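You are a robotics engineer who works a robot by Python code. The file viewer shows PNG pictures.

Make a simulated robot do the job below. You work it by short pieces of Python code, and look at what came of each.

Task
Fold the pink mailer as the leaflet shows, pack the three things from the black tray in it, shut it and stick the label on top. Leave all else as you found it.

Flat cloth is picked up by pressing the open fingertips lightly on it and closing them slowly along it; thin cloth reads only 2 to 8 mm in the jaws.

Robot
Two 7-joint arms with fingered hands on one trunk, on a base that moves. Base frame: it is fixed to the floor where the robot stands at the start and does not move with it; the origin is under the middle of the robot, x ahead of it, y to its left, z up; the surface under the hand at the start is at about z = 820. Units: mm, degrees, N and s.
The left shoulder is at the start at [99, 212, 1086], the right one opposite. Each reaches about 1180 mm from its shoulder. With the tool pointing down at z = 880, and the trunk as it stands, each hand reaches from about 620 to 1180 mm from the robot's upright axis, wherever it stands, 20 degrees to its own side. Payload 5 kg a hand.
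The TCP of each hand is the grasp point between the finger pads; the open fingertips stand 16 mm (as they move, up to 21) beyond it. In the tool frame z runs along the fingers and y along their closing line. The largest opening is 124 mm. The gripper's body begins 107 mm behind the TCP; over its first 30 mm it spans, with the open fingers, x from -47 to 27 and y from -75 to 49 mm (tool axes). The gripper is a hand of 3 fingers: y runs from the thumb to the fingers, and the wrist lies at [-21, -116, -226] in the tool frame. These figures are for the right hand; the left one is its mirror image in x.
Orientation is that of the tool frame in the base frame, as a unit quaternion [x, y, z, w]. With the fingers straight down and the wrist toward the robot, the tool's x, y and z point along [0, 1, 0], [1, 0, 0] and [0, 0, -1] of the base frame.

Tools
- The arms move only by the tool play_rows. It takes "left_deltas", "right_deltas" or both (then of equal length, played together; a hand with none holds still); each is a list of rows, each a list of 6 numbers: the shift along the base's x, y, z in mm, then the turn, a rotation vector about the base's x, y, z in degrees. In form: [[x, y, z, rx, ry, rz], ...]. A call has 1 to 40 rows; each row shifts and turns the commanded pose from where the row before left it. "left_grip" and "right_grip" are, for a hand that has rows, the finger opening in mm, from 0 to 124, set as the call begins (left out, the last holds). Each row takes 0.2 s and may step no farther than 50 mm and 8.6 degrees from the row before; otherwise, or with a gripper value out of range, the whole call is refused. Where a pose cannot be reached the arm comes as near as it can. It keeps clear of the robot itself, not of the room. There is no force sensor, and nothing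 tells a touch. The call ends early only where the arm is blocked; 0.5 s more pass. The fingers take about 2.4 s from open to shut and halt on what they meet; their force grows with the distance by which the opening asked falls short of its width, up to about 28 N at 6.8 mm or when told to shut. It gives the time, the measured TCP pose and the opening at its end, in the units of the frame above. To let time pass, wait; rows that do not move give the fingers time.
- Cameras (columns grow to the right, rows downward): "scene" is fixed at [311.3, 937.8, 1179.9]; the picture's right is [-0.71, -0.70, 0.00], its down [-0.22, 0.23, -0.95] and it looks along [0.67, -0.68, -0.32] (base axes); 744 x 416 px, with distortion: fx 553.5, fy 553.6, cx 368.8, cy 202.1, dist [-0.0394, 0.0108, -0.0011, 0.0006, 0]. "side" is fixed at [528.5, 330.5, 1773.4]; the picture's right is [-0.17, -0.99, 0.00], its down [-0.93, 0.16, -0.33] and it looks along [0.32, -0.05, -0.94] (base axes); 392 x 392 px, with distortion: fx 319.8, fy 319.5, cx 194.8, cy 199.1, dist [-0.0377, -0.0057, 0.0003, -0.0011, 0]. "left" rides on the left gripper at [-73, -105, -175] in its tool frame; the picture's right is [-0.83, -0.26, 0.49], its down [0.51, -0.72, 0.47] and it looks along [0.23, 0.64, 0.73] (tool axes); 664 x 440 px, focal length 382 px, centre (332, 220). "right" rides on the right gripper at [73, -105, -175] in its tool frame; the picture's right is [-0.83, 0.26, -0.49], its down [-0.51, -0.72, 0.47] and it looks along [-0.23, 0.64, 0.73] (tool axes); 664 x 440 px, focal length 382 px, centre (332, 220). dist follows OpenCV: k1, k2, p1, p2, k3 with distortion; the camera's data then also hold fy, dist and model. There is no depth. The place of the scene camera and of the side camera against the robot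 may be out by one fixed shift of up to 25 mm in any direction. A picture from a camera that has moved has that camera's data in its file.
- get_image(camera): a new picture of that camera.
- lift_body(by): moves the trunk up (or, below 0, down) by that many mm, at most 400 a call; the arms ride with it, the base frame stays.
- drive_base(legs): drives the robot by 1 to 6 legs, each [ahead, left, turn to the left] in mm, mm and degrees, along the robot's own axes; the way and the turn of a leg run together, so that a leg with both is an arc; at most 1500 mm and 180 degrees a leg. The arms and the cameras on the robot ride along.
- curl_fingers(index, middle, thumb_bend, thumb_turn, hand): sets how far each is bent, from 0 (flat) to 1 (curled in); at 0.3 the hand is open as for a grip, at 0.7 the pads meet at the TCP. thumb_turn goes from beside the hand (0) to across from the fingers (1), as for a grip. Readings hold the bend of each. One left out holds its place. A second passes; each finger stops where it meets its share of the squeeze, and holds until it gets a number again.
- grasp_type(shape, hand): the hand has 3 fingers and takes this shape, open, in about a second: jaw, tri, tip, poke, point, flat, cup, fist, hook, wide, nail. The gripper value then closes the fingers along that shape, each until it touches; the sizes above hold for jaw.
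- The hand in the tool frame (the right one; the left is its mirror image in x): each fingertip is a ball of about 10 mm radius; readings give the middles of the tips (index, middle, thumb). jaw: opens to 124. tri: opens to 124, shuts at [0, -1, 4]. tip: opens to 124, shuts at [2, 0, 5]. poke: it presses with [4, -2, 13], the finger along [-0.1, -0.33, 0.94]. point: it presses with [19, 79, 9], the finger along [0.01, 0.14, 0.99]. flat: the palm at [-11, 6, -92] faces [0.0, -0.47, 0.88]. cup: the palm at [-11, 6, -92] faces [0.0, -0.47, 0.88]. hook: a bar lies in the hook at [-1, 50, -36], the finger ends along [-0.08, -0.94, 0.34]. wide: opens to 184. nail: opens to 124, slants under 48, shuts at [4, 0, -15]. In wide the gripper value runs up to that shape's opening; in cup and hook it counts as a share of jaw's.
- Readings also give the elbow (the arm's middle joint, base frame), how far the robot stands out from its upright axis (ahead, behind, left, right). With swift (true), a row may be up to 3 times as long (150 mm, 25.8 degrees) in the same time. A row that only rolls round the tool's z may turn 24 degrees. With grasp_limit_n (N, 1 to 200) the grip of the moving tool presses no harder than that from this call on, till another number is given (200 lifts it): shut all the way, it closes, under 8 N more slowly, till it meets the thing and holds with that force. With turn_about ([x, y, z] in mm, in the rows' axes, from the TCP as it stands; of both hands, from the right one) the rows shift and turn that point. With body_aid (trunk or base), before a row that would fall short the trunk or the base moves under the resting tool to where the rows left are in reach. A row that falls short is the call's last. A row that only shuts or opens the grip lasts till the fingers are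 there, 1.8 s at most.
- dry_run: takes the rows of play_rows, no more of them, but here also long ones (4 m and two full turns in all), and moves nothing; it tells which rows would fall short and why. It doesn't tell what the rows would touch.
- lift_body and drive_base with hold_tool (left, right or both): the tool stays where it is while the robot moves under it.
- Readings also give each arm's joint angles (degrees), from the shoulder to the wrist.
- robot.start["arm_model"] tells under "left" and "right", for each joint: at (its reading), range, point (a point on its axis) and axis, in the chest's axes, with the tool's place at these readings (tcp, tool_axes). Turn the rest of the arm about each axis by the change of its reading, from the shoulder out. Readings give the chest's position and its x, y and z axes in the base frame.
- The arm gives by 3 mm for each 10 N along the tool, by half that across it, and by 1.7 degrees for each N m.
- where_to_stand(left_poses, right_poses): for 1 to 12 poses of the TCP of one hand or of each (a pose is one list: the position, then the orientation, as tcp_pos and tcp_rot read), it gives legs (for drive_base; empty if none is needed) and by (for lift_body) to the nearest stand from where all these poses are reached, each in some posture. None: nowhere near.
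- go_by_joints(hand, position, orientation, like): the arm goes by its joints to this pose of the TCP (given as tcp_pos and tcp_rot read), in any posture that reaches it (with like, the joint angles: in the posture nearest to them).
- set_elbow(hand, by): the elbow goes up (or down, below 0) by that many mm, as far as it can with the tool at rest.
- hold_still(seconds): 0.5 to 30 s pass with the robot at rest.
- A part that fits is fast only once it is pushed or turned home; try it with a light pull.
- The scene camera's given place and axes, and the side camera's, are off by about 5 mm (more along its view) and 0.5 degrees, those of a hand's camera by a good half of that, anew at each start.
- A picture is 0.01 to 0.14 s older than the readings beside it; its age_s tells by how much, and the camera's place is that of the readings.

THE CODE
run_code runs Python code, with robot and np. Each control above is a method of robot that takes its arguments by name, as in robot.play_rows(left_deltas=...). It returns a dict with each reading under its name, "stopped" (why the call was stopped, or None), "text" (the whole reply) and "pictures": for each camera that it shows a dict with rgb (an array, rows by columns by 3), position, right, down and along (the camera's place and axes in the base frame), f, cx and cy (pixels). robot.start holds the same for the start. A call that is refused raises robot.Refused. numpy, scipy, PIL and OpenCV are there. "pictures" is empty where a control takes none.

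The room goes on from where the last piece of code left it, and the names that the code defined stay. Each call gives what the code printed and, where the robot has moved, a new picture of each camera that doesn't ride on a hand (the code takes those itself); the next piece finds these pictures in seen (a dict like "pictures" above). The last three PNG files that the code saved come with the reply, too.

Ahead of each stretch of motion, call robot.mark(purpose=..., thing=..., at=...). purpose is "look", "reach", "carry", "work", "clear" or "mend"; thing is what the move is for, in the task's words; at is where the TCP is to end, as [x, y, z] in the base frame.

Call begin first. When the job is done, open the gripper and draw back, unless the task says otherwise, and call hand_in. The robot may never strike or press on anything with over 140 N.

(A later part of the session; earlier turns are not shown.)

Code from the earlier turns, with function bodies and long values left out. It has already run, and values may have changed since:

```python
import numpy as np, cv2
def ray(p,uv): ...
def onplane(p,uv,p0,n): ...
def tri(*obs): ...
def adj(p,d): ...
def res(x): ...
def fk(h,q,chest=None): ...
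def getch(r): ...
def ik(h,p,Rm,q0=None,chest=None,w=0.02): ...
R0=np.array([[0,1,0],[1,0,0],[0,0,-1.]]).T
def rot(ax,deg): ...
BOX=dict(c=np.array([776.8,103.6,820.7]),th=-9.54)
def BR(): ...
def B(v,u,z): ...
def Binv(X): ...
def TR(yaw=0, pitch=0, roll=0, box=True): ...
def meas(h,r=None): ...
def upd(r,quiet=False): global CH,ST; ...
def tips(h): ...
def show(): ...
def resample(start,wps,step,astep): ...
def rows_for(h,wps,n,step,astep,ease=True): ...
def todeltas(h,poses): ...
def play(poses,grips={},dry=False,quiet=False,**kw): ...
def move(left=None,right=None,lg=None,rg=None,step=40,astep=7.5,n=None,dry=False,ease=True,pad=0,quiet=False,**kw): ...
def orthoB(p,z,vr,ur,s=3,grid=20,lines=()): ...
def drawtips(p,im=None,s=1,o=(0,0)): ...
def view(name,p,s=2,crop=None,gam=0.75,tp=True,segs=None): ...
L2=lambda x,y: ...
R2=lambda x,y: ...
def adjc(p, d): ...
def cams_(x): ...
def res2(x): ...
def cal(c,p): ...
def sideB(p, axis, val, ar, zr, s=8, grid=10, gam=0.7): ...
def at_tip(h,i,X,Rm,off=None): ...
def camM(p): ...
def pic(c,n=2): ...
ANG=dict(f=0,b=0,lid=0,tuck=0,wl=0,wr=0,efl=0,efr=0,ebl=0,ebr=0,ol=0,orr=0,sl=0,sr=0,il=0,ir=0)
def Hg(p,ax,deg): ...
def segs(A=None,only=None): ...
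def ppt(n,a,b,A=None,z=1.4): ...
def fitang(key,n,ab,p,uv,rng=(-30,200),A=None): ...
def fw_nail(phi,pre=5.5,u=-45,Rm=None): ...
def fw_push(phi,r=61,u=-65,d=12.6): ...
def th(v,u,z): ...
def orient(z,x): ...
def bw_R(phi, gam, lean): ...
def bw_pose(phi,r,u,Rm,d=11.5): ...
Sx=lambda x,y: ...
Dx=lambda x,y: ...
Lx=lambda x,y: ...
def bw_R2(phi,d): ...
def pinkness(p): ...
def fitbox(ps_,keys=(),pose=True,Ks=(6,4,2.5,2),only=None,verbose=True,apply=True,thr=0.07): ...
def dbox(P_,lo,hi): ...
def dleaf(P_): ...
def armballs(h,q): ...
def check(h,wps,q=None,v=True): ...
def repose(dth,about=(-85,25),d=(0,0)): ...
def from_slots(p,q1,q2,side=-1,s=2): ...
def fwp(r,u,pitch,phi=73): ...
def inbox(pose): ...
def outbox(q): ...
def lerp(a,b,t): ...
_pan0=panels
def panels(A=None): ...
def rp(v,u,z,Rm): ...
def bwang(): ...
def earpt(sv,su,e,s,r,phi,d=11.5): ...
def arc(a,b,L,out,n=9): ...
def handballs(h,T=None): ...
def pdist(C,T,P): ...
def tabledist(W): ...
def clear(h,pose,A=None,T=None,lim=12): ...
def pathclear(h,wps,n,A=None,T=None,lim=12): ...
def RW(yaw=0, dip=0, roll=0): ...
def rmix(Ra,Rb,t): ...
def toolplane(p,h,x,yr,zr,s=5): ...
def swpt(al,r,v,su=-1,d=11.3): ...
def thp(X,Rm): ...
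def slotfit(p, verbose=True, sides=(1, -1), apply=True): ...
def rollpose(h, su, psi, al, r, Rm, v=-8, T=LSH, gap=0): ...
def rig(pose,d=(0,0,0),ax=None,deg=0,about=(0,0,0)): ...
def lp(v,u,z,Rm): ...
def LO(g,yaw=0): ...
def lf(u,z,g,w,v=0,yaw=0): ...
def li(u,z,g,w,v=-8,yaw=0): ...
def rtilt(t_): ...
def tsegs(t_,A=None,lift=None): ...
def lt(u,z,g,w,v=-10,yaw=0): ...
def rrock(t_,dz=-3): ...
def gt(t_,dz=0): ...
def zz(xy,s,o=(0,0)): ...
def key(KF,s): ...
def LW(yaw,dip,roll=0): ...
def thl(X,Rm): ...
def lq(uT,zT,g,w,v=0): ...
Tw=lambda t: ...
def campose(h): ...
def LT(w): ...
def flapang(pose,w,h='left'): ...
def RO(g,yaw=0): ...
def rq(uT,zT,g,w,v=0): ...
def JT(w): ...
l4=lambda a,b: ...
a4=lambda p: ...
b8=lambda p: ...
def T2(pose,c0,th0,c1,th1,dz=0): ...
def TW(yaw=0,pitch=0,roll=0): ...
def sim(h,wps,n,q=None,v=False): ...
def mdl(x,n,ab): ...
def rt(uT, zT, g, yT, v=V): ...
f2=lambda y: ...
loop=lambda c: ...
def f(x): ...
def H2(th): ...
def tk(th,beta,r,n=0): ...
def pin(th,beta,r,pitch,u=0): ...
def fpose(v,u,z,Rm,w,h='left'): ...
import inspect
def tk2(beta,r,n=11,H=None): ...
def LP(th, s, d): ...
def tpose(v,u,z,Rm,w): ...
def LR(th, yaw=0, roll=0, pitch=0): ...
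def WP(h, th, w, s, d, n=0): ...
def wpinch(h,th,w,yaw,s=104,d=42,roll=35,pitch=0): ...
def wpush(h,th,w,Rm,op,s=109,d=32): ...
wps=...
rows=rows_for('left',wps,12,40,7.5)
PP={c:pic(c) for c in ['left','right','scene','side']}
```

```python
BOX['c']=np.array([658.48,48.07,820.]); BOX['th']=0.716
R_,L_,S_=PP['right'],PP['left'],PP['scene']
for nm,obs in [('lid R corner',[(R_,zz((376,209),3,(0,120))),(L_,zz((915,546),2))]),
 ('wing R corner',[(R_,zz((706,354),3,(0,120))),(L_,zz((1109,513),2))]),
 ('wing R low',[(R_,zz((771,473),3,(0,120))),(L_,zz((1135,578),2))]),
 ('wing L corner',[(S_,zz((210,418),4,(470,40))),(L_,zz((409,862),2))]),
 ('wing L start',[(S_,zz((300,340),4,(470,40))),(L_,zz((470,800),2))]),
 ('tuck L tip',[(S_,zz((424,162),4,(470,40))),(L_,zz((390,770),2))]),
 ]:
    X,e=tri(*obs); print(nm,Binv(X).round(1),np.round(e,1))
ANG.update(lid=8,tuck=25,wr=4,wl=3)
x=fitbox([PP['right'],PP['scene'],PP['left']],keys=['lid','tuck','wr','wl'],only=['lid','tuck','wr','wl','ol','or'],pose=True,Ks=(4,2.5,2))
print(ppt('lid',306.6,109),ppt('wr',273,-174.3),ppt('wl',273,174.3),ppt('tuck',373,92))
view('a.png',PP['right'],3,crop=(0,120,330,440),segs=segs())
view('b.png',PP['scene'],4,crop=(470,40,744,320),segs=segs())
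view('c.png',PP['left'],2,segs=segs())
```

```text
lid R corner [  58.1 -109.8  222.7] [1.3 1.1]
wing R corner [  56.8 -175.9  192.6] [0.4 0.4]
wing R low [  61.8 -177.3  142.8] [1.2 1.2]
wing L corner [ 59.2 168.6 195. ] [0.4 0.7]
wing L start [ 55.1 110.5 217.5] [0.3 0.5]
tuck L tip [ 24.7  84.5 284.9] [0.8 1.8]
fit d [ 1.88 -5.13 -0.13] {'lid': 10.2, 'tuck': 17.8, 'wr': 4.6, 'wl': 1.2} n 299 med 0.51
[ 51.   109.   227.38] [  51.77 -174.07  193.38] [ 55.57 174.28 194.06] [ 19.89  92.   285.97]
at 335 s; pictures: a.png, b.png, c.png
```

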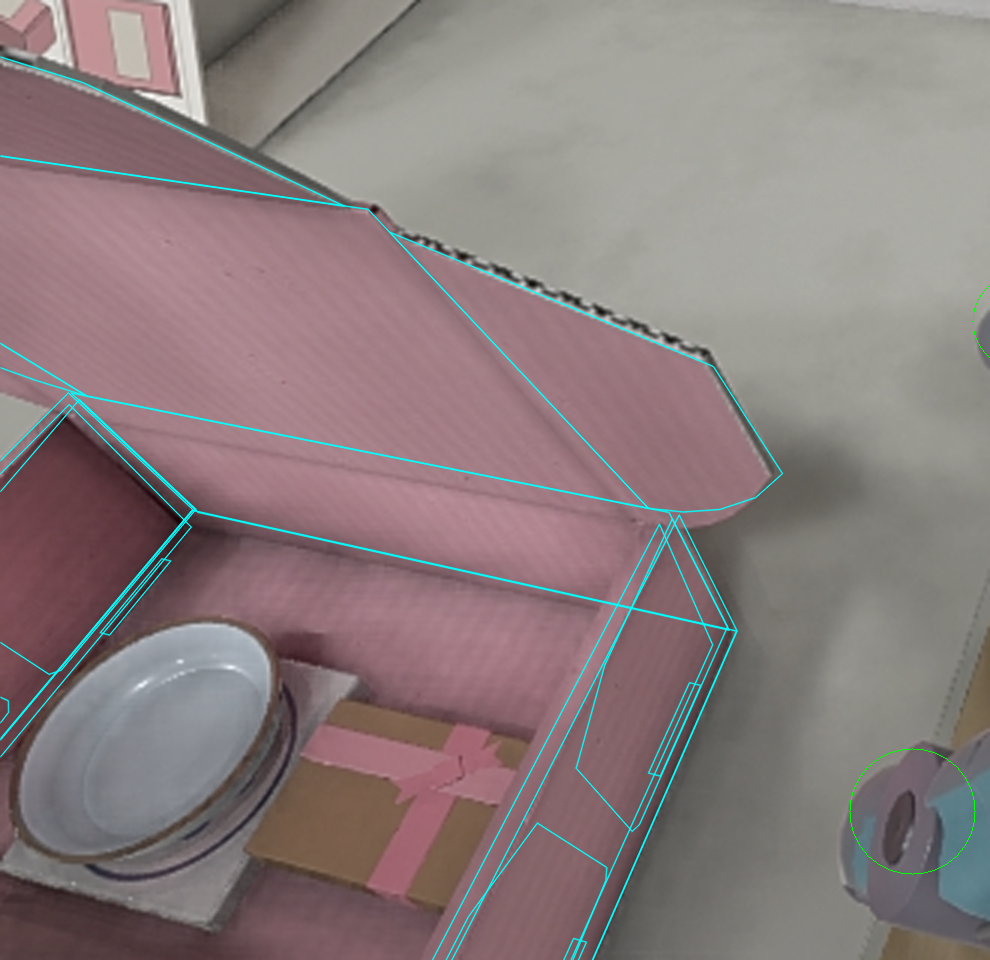

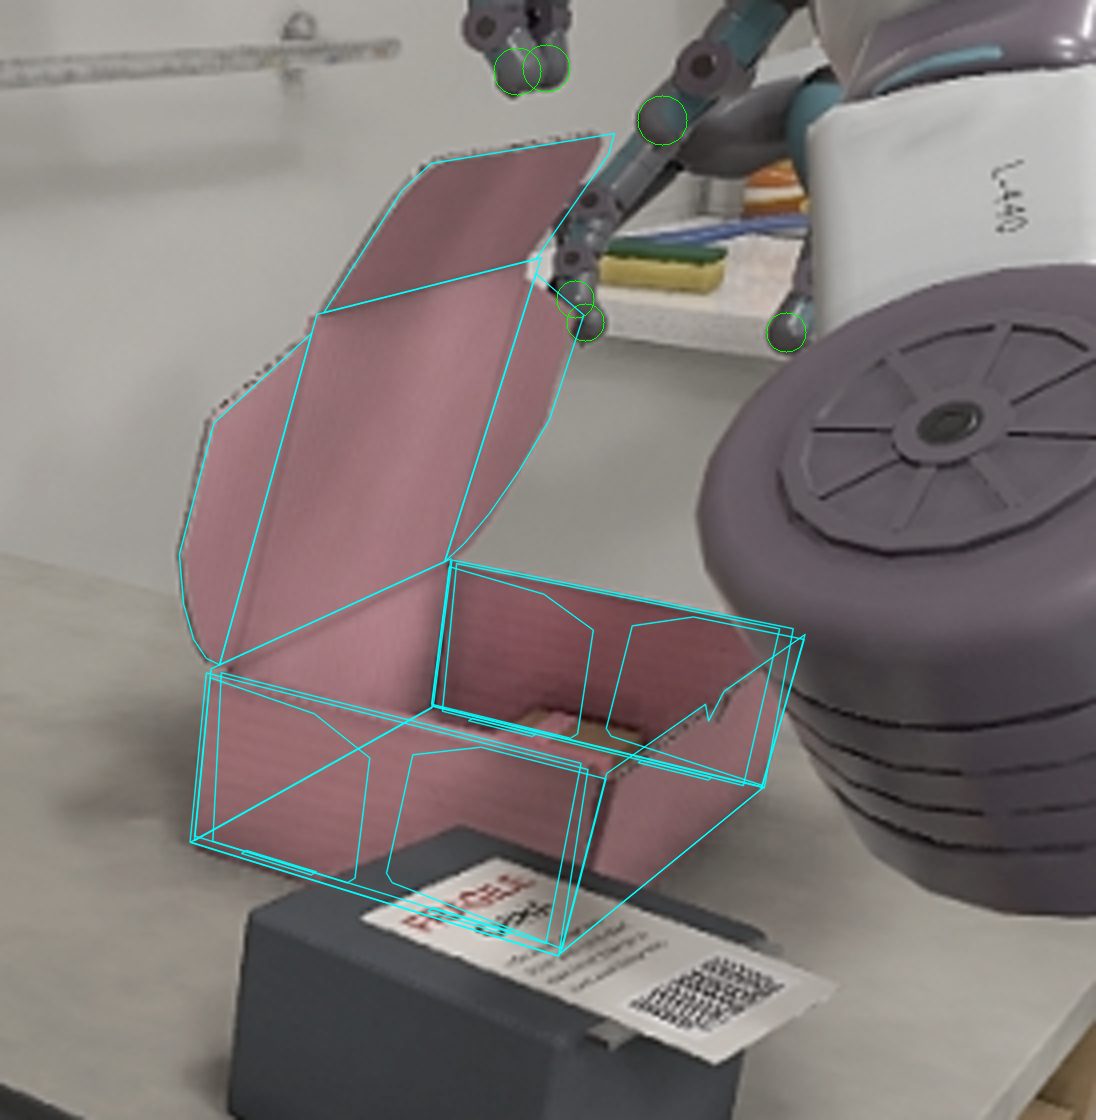

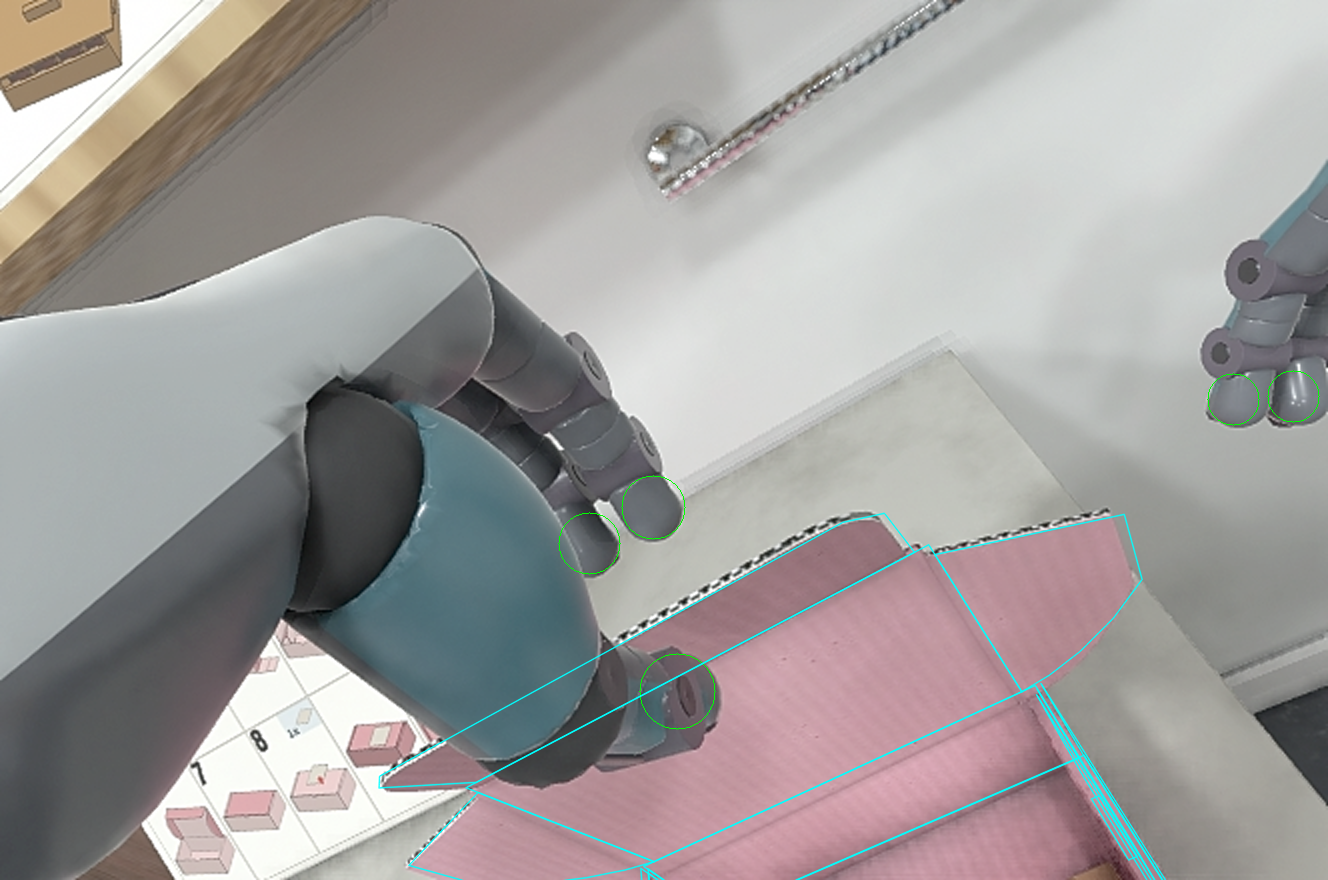

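```python
R_,L_,S_=[pic(c,4) for c in ['right','left','scene']]
view('a.png',R_,5,crop=(0,230,260,440),tp=False,gam=0.9)
view('b.png',L_,6,crop=(440,310,640,440),tp=False,gam=0.9)
view('c.png',S_,7,crop=(505,165,680,280),tp=False,gam=0.7)
```

```text
at 335 s; pictures: a.png, b.png, c.png
```

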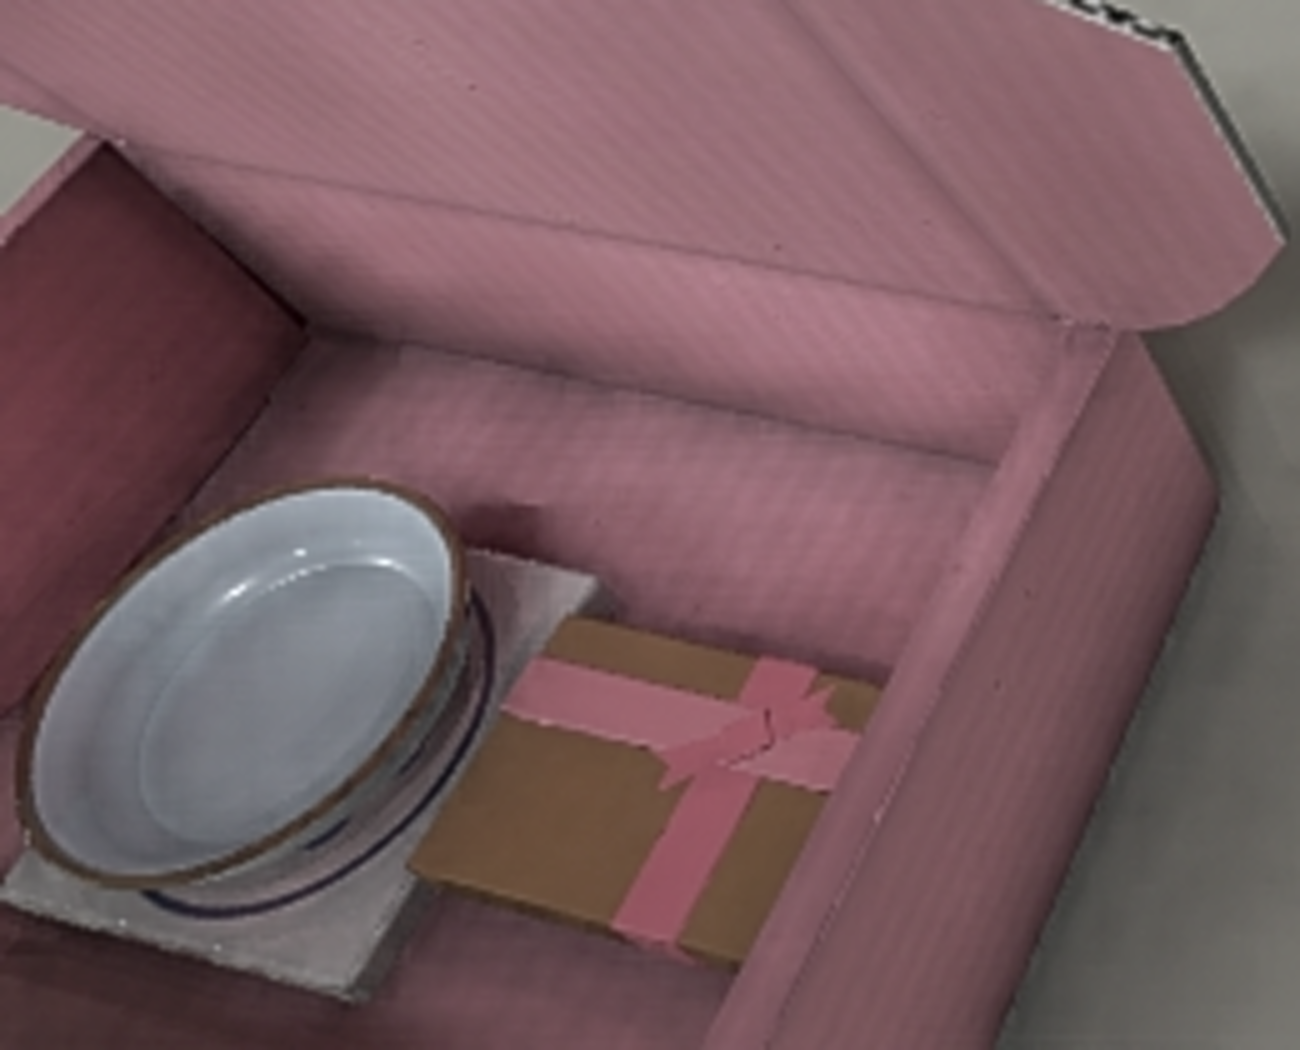

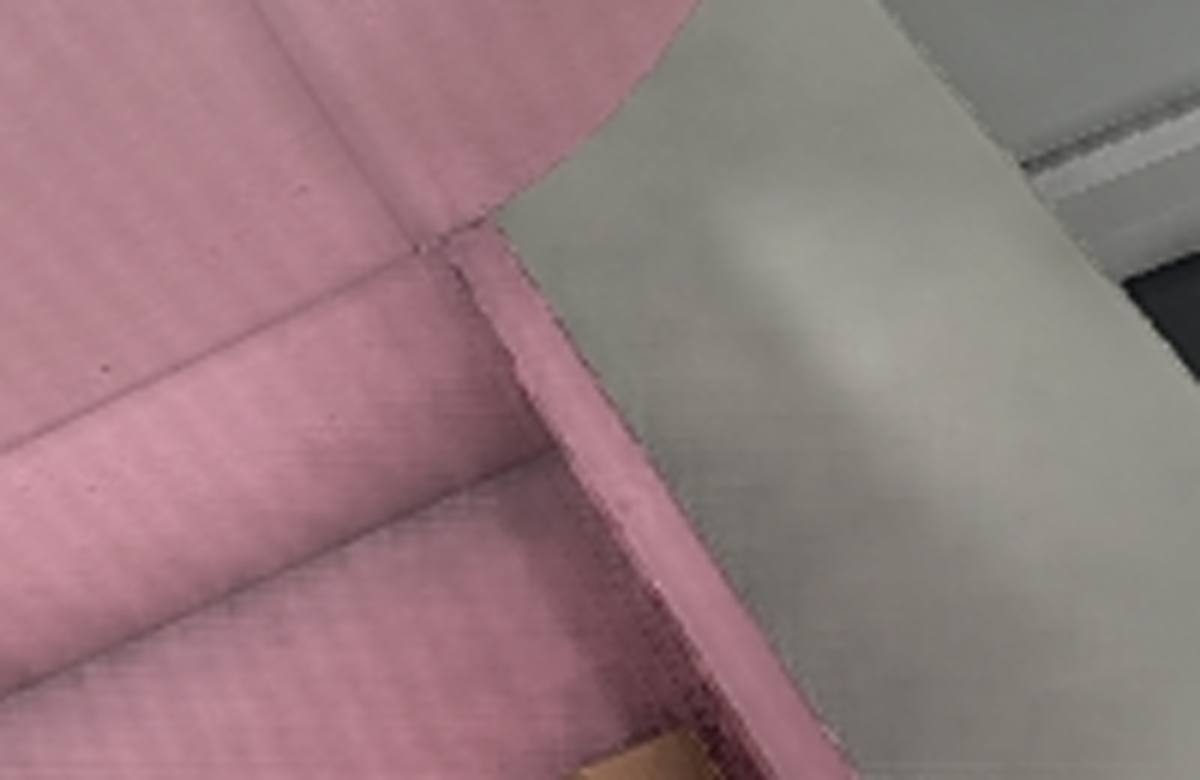

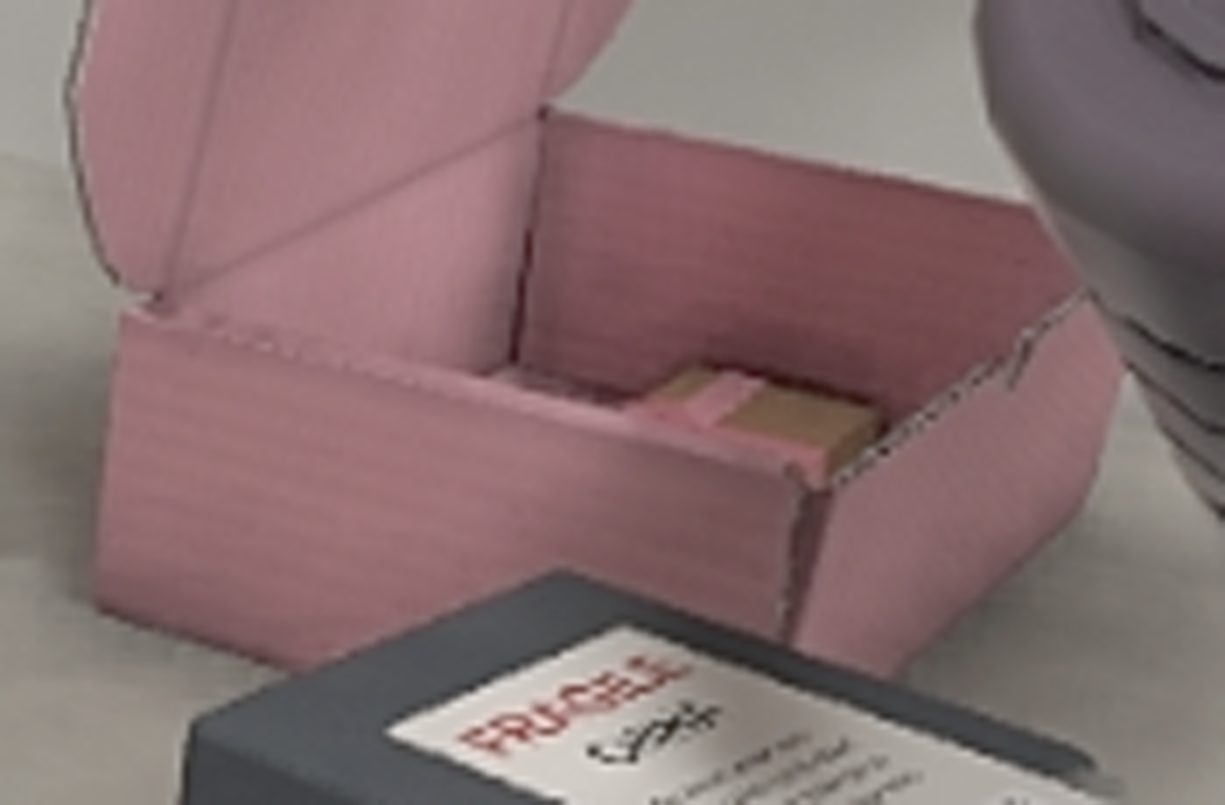

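```python
r5=lambda x,y:(R_,zz((x,y),5,(0,230))); l6=lambda x,y:(L_,zz((x,y),6,(440,310))); s7=lambda x,y:(S_,zz((x,y),7,(505,165)))
for nm,obs in [('hinge R (wing crease foot)',[r5(1057,318),l6(417,246)]),
 ('hinge R w/scene',[r5(1057,318),l6(417,246),s7(540,112)]),
 ('hinge L',[r5(124,143),s7(160,300)]),
 ('speck',[r5(778,247),l6(106,369)]),('speck2',[r5(929,221),l6(301,189)]),
 ('strip R outer back',[r5(1112,330),l6(492,222)]),
 ('gift far L corner',[r5(570,620),s7(622,412)]),
 ]:
    X,e=tri(*obs); print(nm,Binv(X).round(1),np.round(e,1))
def online(o,z=None,v=None,u=None):
    p,uv=o
    if z is not None: return Binv(onplane(p,uv,B(0,0,z),[0,0,1])).round(1)
    if v is not None: return Binv(onplane(p,uv,B(v,0,0),BR()[:,0])).round(1)
    return Binv(onplane(p,uv,B(0,u,0),BR()[:,1])).round(1)
def line2(a1,a2,b1,b2):
    n=np.cross(ray(*b1),ray(*b2)); return [Binv(onplane(a[0],a[1],b1[0]['position'],n)).round(1) for a in (a1,a2)]
print('hinge line',line2(r5(200,160),r5(1000,308),l6(0,452),l6(400,254)),line2(r5(200,160),r5(1000,308),s7(170,296),s7(530,117)))
print('floor crease',line2(r5(450,347),r5(990,463),l6(0,696),l6(550,450)), online(r5(990,463),z=2.8),online(r5(450,347),z=2.8))
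print('R strip inner',line2(l6(470,290),l6(775,775),r5(1022,425),r5(705,1040)))
print('R strip outer',line2(l6(500,232),l6(860,775),r5(1105,345),r5(765,1040)))
print('R strip inner vs scene',line2(l6(470,290),l6(775,775),s7(560,112),s7(1020,205)))
print('R wing crease',line2(l6(255,0),l6(410,238),r5(782,0),r5(1040,300)))
print('outer bottom R',online(r5(1221,505),z=1),online(r5(1000,1045),z=1))
print('scene L bottom',online(s7(96,608),z=0),online(s7(285,668),z=0),'front bottom',online(s7(905,670),z=0),online(s7(1080,515),z=0))
print('scene L top',online(s7(124,312),u=120),online(s7(790,478),u=120),'front top',online(s7(822,490),u=116),online(s7(1010,385),u=0))
```

```text
hinge R (wing crease foot) [  74.2 -105.4   76.2] [0.5 0.5]
hinge R w/scene [  73.8 -105.7   77.7] [1.  0.4 0.4]
hinge L [ 71.2 109.5  76.3] [0.7 0.4]
speck [ 71.4 -52.4  86.5] [0.1 0.1]
speck2 [ 69.1 -95.4 111.4] [0.4 0.4]
strip R outer back [  72.9 -117.4   76.9] [0.3 0.2]
gift far L corner [ 11.2 -18.5  31.8] [3.6 1.9]
hinge line [array([ 79.9, 113.4,  56.6]), array([  67.2, -101.6,   88.4])] [array([68.6, 85. , 79.3]), array([ 71.3, -96.6,  80.4])]
floor crease [array([ 78.5,  89.2, -10.4]), array([ 76.1, -62. ,  -1.6])] [ 74.3 -64.6   2.8] [73.2 76.4  2.8]
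R strip inner [array([  64.9, -109. ,   75.3]), array([ -11.7, -110.5,   76.2])]
R strip outer [array([  70.4, -117.6,   77.3]), array([ -15.6, -119.6,   77.5])]
R strip inner vs scene [array([  63.1, -109. ,   78.4]), array([ -12.4, -110.5,   78. ])]
R wing crease [array([  61.2, -105.2,  167.2]), array([  73. , -105.2,   81.9])]
outer bottom R [  77.1 -117.7    1. ] [ -27.6 -120.7    1. ]
scene L bottom [ 75.2 119.9   0. ] [ 25.4 120.6   0. ] front bottom [-80.3  20.5   0. ] [ -77.9 -111.3    0. ]
scene L top [ 75.3 120.   75.5] [-80.2 120.   76.2] front top [-85.7 116.   73.9] [-86.5  -0.   67.1]
at 335 s; pictures: none, as the robot has not moved
```

```python
repose(0.8,about=(0,0),d=(-1.2,1.3))
src=inspect.getsource(_pan0).replace('def panels','def _pan0')
for a,b in [('306.6','302.8'),('(155,','(153.3,'),('362','358.5'),('373','369.5'),('(162,','(160.3,'),('(175,','(173.3,'),('(195,','(193.3,'),('219.5','218'),('(273,','(271,'),('(299,','(296,')]: src=src.replace(a,b)
exec(src)
def LP(th,s,d):
    a=np.radians(th); return np.array([77.8-s*np.cos(a)-d*np.sin(a),76.5+s*np.sin(a)-d*np.cos(a)])
def WP(h,th,w,s,d,n=0):
    sg=1 if h=='left' else -1; a=np.radians(w)
    uo=108+d*np.cos(a)+n*np.sin(a); df=d*np.sin(a)-n*np.cos(a); P=LP(th,s,df); return B(P[0],sg*uo,P[1])
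ANG.update(lid=8.5,tuck=19,wr=3,wl=1)
x=fitbox([R_,S_,L_],keys=['lid','tuck','wr','wl'],only=['lid','tuck','wr','wl'],pose=False,Ks=(2.5,2))
print(BOX,ppt('lid',302.8,109),ppt('wr',271,-174.3),ppt('wl',271,174.3),ppt('tuck',369.5,92))
th=90-ANG['lid']; HH=LP(th,149.5,0); print(th,HH)
view('a.png',R_,3,crop=(0,120,330,440),segs=segs())
view('c.png',L_,3,crop=(180,230,620,440),segs=segs())
OFF={'left':np.array([-1.4,-1.2,-1.2]),'right':np.array([1.8,-1.0,-0.2])}
def cor(h,ps): return (ps[0]-OFF[h],ps[1])
pr=cor('right',wpinch('right',th,3,3))
rr=rows_for('right',[(pr[0]-pr[1][:,2]*25+B(0,-30,0)-B(0,0,0),pr[1]),pr],4,40,7.5)
for k,ps in enumerate(rr): print(Binv(ps[0]).round(),clear('right',ps,None,JT(80-10.5*(k+2.3)),14))
lw=[tpose(5,-42,304,TR(0,15),42),tpose(36,-44,306,TR(0,13),42),tpose(*np.insert(tk2(20,62,12.5),1,-44),TR(0,12),42)]
lr_=rows_for('left',[cor('left',p) for p in lw],4,40,7.5)
for ps in lr_: print(Binv(ps[0]).round(),clear('left',ps,None,JT(42),14))
check('left',lr_[-2:]); play({'left':lr_,'right':rr},dry=True)
```

```text
fit d [-0.    0.01 -0.01] {'lid': 9.2, 'tuck': 17.9, 'wr': 6.7, 'wl': -0.1} n 194 med 0.82
{'c': array([659.12,  44.22, 820.  ]), 'th': np.float64(1.3759407943032675)} [ 53.98 109.   224.06] [  51.58 -173.84  191.46] [ 59.12 174.3  192.68] [ 23.6   92.   283.37]
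80.82917123448573 [ 53.97 224.09]
[  36. -224.  195.] {}
[  53. -194.  202.] {}
[  55. -166.  189.] {}
[  57. -151.  183.] {'wr': ('th8', 11)}
[ 26. -39. 315.] {}
[ 53. -42. 318.] {'tuck': ('th8', 12)}
[ 70. -43. 310.] {'tuck': ('th8', 13)}
[ 75. -43. 299.] {'tuck': ('th7', 7)}
[ 70. -43. 310.] [  75.   20.  -46.  116.   18. -105.   52.] err 0.0 elb [ 439.  354. 1063.] {}
[ 75. -43. 299.] [  74.   21.  -46.  115.   18. -104.   52.] err 0.0 elb [ 437.  355. 1059.] {}
every row is in reach
left fingertips at the last pose, as now bent (base frame): [[763.0, -6.0, 1119.0], [763.0, 19.0, 1119.0], [708.0, 2.0, 1108.0]]
right fingertips at the last pose, as now bent (base frame): [[769.0, -99.0, 1011.0], [772.0, -119.0, 997.0], [671.0, -104.0, 991.0]]
at 335 s; pictures: scene, side, a.png, c.png
```

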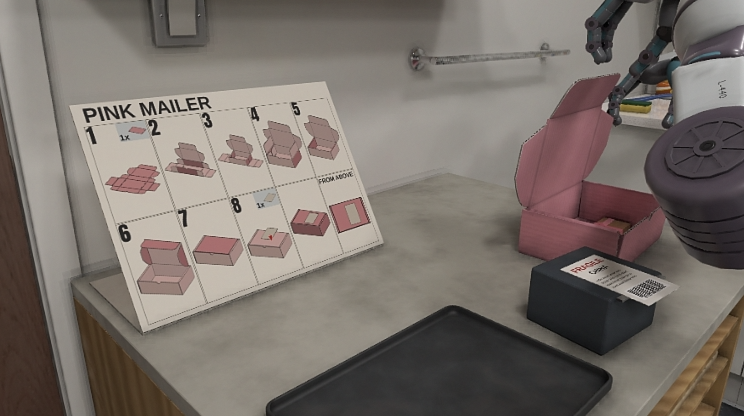

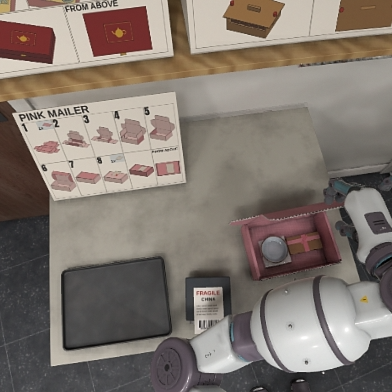

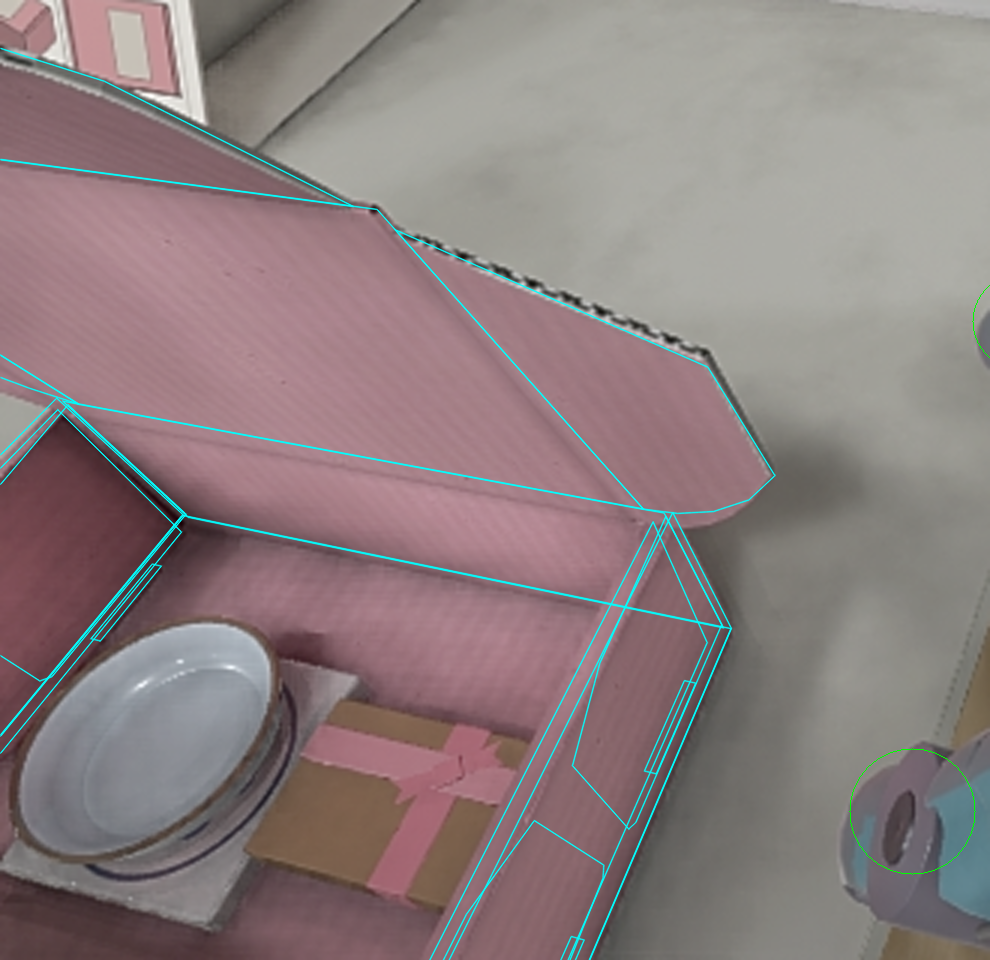

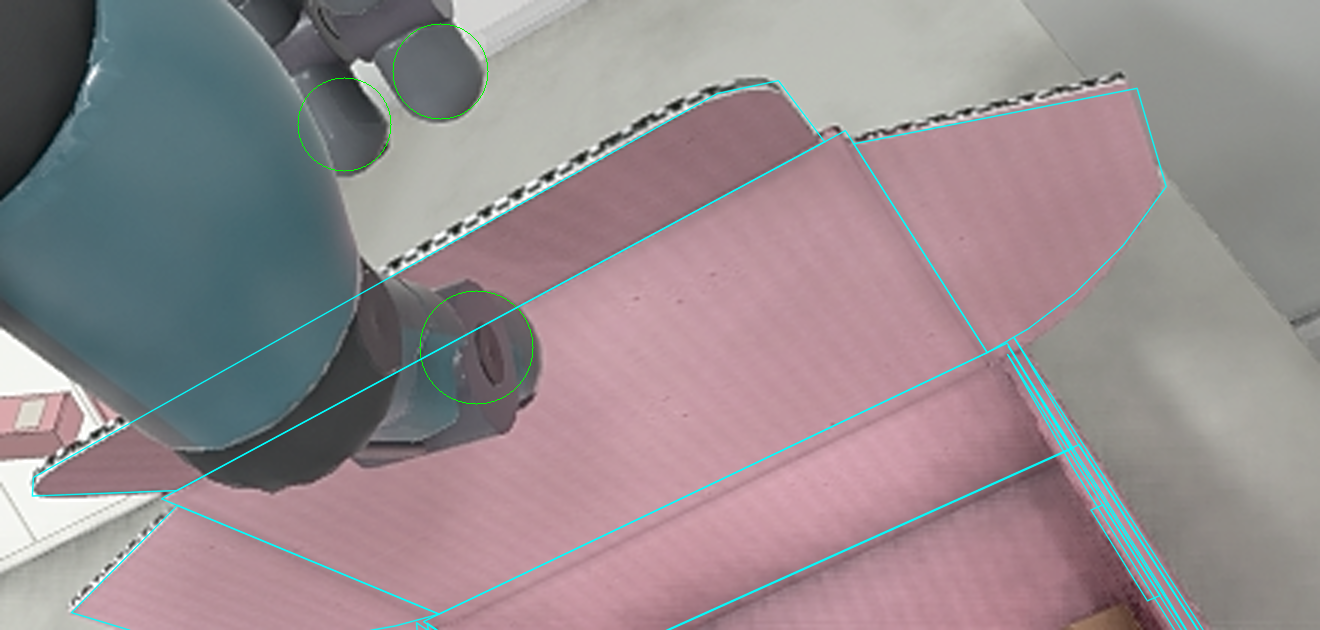

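```python
rr=rr+[rr[-1]]*4
lr_=rows_for('left',[cor('left',p) for p in lw],6,40,7.5); lr_=lr_+[lr_[-1]]*2
robot.mark(purpose='reach',thing='lid wing and tuck flap of the pink mailer',at=rr[-1][0].tolist())
play({'left':lr_,'right':rr},{'left':42,'right':0})
PP={c:pic(c) for c in ['left','right','scene']}
view('a.png',PP['right'],2,segs=segs())
view('b.png',PP['scene'],4,crop=(470,40,744,320),segs=segs())
view('c.png',PP['left'],2,segs=segs())
```

```text
t 336.9
left box [ 75.3 -43.2 298.2] err [-0.1 -0.4 -0.5] [-0.1 -0.2 -0.1] w 42.0 tips [[106.5, -52.6, 299.7], [106.7, -27.0, 300.3], [44.7, -41.4, 287.9]] elb [434.8, 354.0, 1058.6] q [74.0, 20.0, -46.0, 115.0, 17.0, -103.0, 52.0]
right box [  58.  -154.6  181.8] err [ 1.4 -3.1 -0.8] [-0.1 -0.1 -0.2] w 27.6 tips [[79.5, -147.0, 185.7], [80.3, -165.1, 171.9], [30.4, -151.4, 174.6]] elb [253.0, -517.5, 997.5] q [49.0, 42.0, -31.0, 116.0, 42.0, -57.0, 56.0]
at 338 s; pictures: scene, side, a.png, b.png, c.png
```

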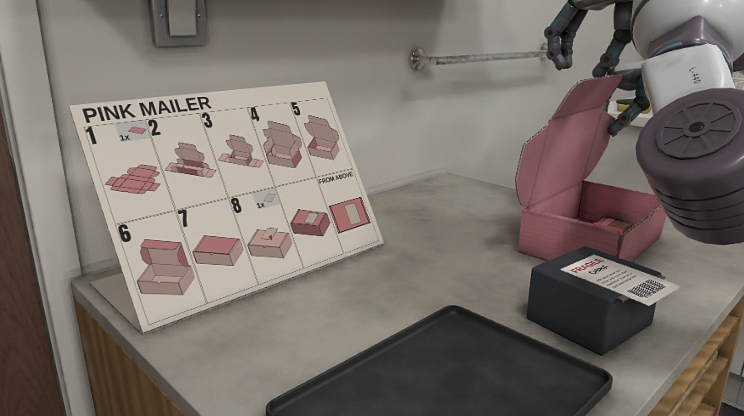

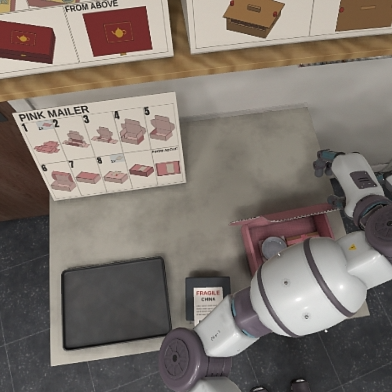

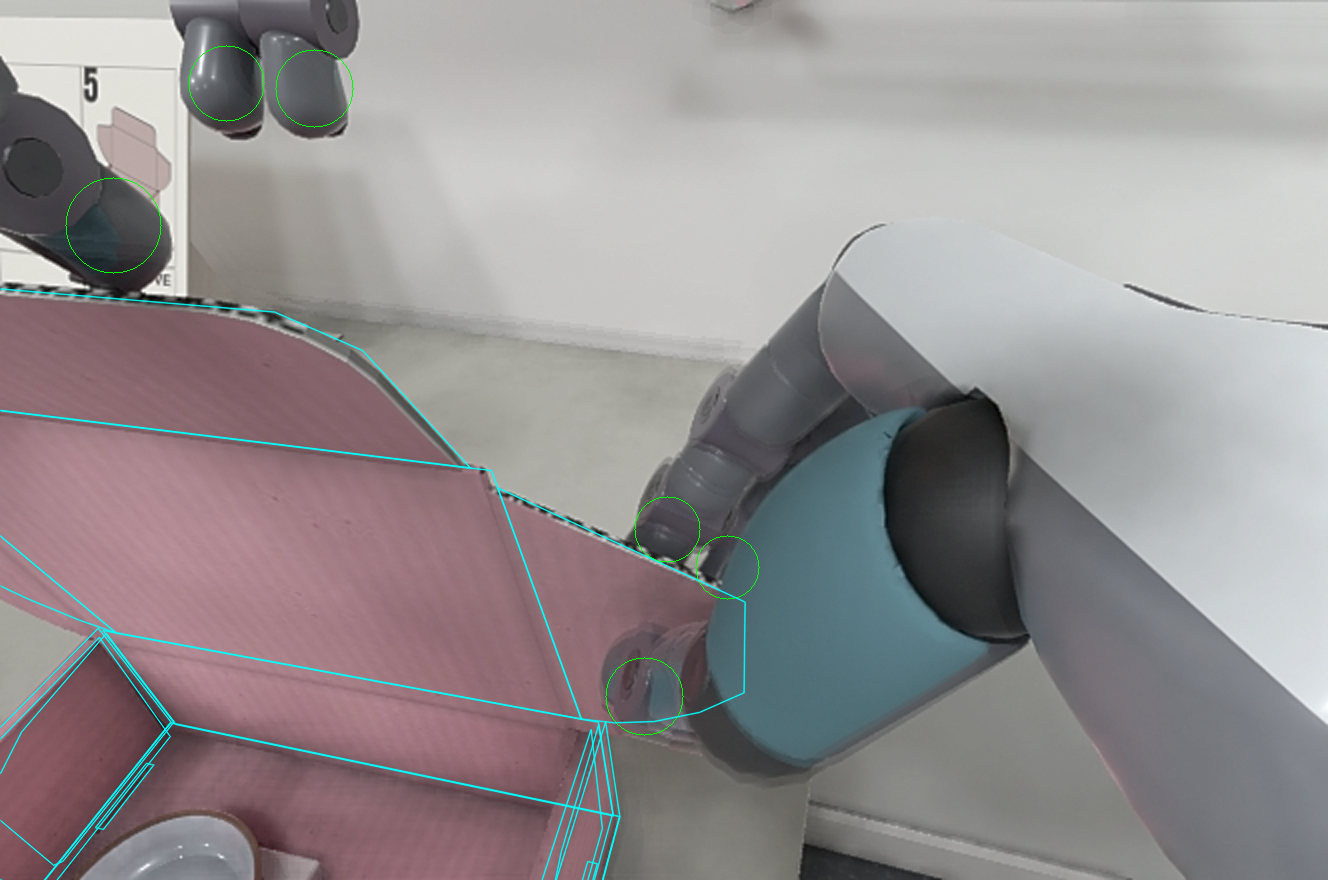

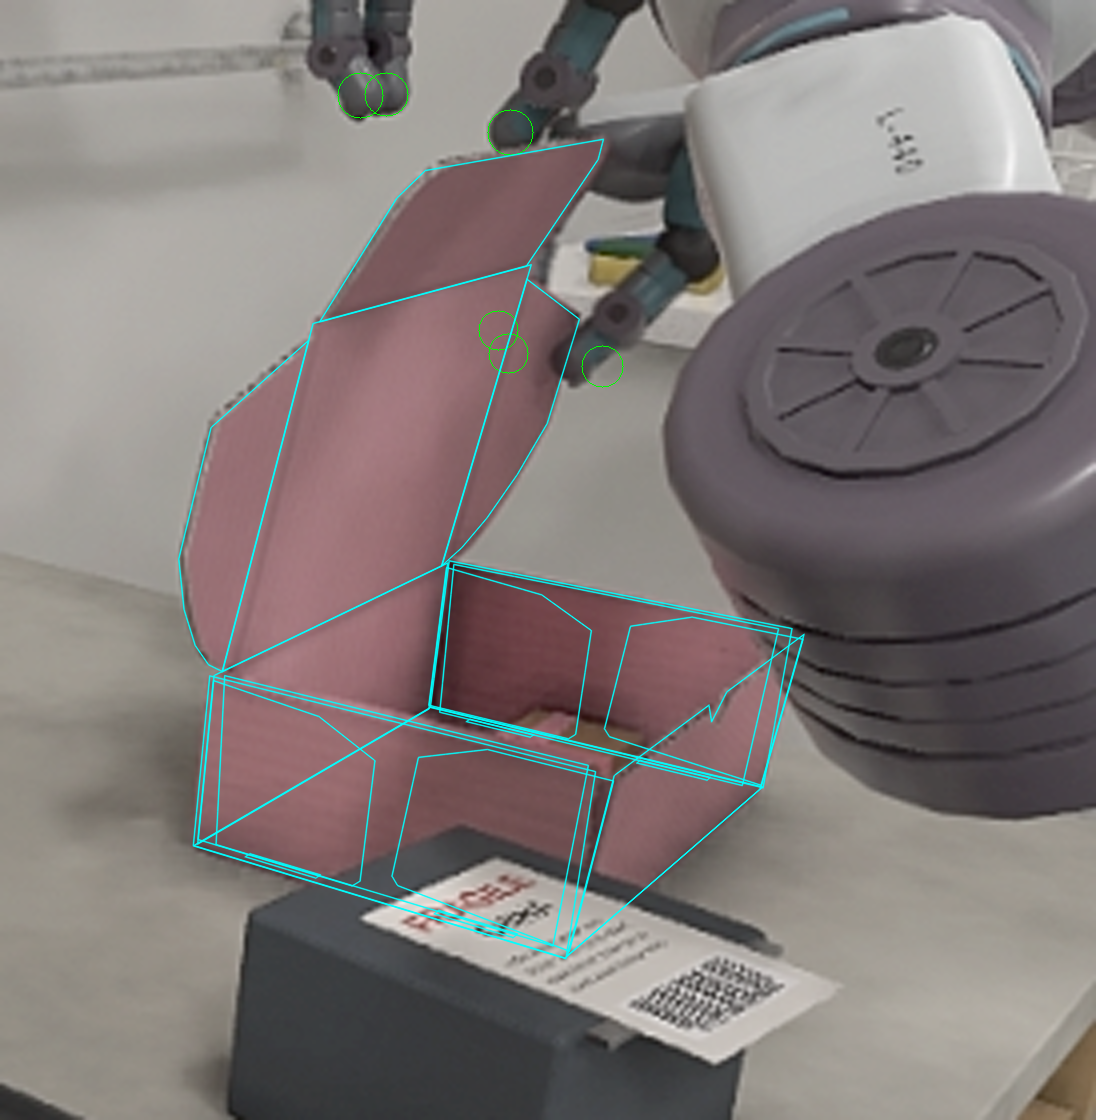

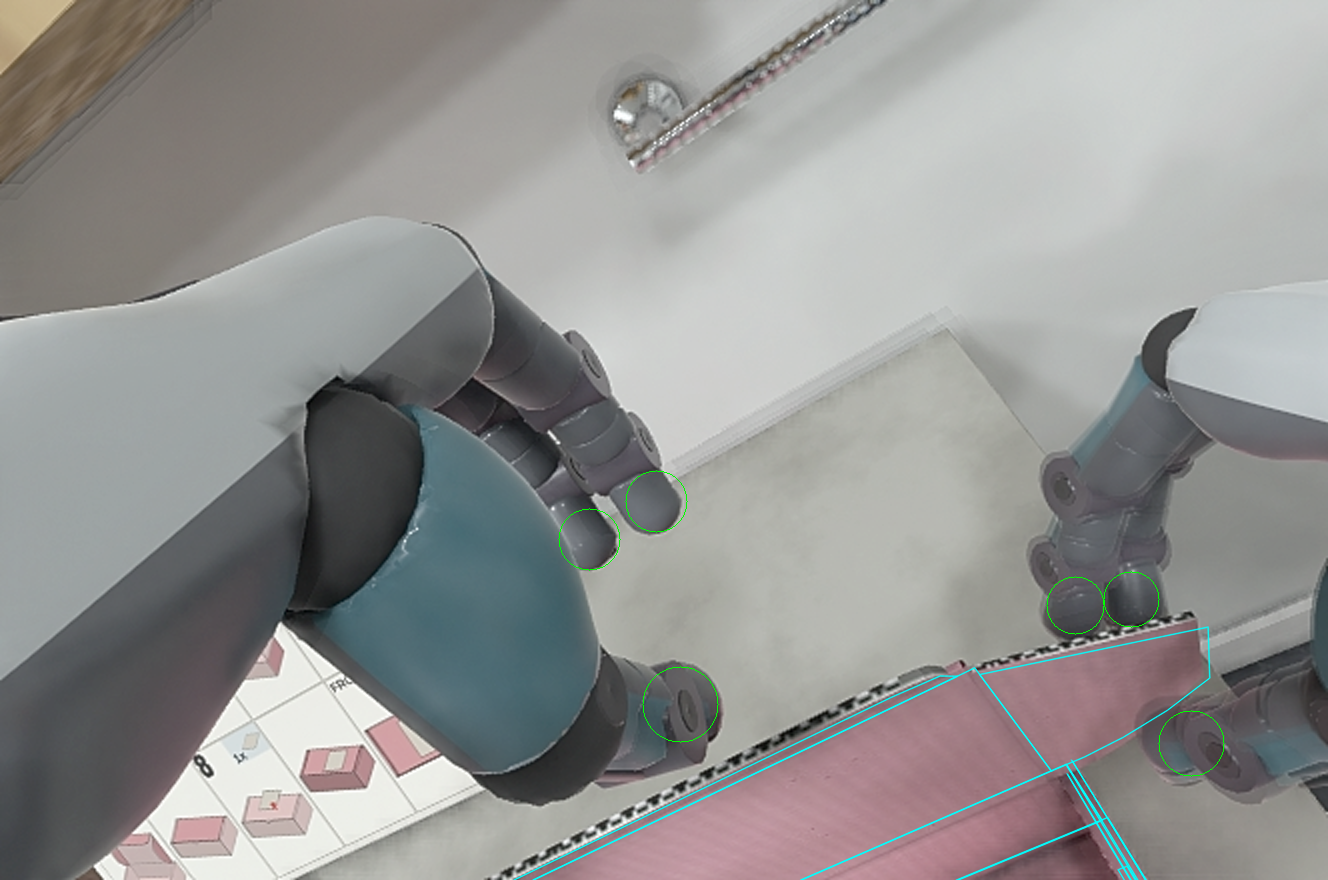

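```python
r=robot.get_image(camera='right'); upd(r)
PP={c:pic(c) for c in ['left','right']}
view('a.png',PP['right'],2,segs=segs())
view('c.png',PP['left'],3,crop=(330,200,664,440),segs=segs())
OFF['left']=np.array([-0.6,-0.8,-0.8])
H=HH+[1.5,0]
arc1=[]
for be,r_,pit in [(30,58,12),(45,55.5,11),(62,52.5,9),(79,49,6),(96,46,3),(110,43.5,1),(122,42,0)]:
    P=tk2(be,r_,12,H); ps=cor('left',tpose(P[0],-42,P[1],TR(0,pit),42)); arc1.append(ps)
    print(be,P.round(1),Binv(ps[0]+ps[1]@[-8.7,31,4.5]).round(1),clear('left',ps,{'tuck':be-9},JT(42),9))
check('left',arc1[::2])
```

```text
t 336.9
left box [ 75.3 -43.2 298.2] err [-0.1 -0.4 -0.5] [-0.1 -0.2 -0.1] w 42.0 tips [[106.5, -52.6, 299.7], [106.7, -27.0, 300.3], [44.7, -41.4, 287.9]] elb [434.8, 354.0, 1058.6] q [74.0, 20.0, -46.0, 115.0, 17.0, -103.0, 52.0]
right box [  58.  -154.6  181.8] err [ 1.4 -3.1 -0.8] [-0.1 -0.1 -0.2] w 27.6 tips [[79.5, -147.0, 185.7], [80.3, -165.1, 171.9], [30.4, -151.4, 174.6]] elb [253.0, -517.5, 997.5] q [49.0, 42.0, -31.0, 116.0, 42.0, -57.0, 56.0]
30 [ 36.9 280.3] [ 98.1 -49.9 294. ] {'tuck': ('th7', 0)}
45 [ 24.7 271.8] [ 86.2 -49.9 284.4] {'tuck': ('th7', 3)}
62 [ 14.8 259.3] [ 76.6 -49.9 269.8] {'tuck': ('th8', 3)}
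79 [  9.7 245.2] [ 71.9 -49.9 252.5] {'tuck': ('th8', 3)}
96 [  8.5 231.2] [ 71.  -49.9 235.3] {'tuck': ('th8', 2)}
110 [ 10.5 220.5] [ 73.1 -49.9 222.4] {'lid': ('ix8', 8), 'tuck': ('th8', 2)}
122 [ 13.5 212. ] [ 76.1 -49.9 212.8] {'tuck': ('th8', 1)}
[ 67. -41. 292.] [  73.   21.  -46.  116.   17. -104.   52.] err 0.0 elb [ 432.  358. 1053.] {}
[ 45. -41. 269.] [  71.   21.  -46.  118.   18. -106.   53.] err 0.0 elb [ 422.  360. 1041.] {}
[ 40. -41. 238.] [  70.   21.  -46.  115.   22. -107.   53.] err 0.0 elb [ 417.  356. 1030.] {}
[ 45. -41. 217.] [  69.   20.  -46.  113.   23. -106.   52.] err 0.0 elb [ 414.  353. 1025.] {}
at 338 s; pictures: a.png, c.png
```

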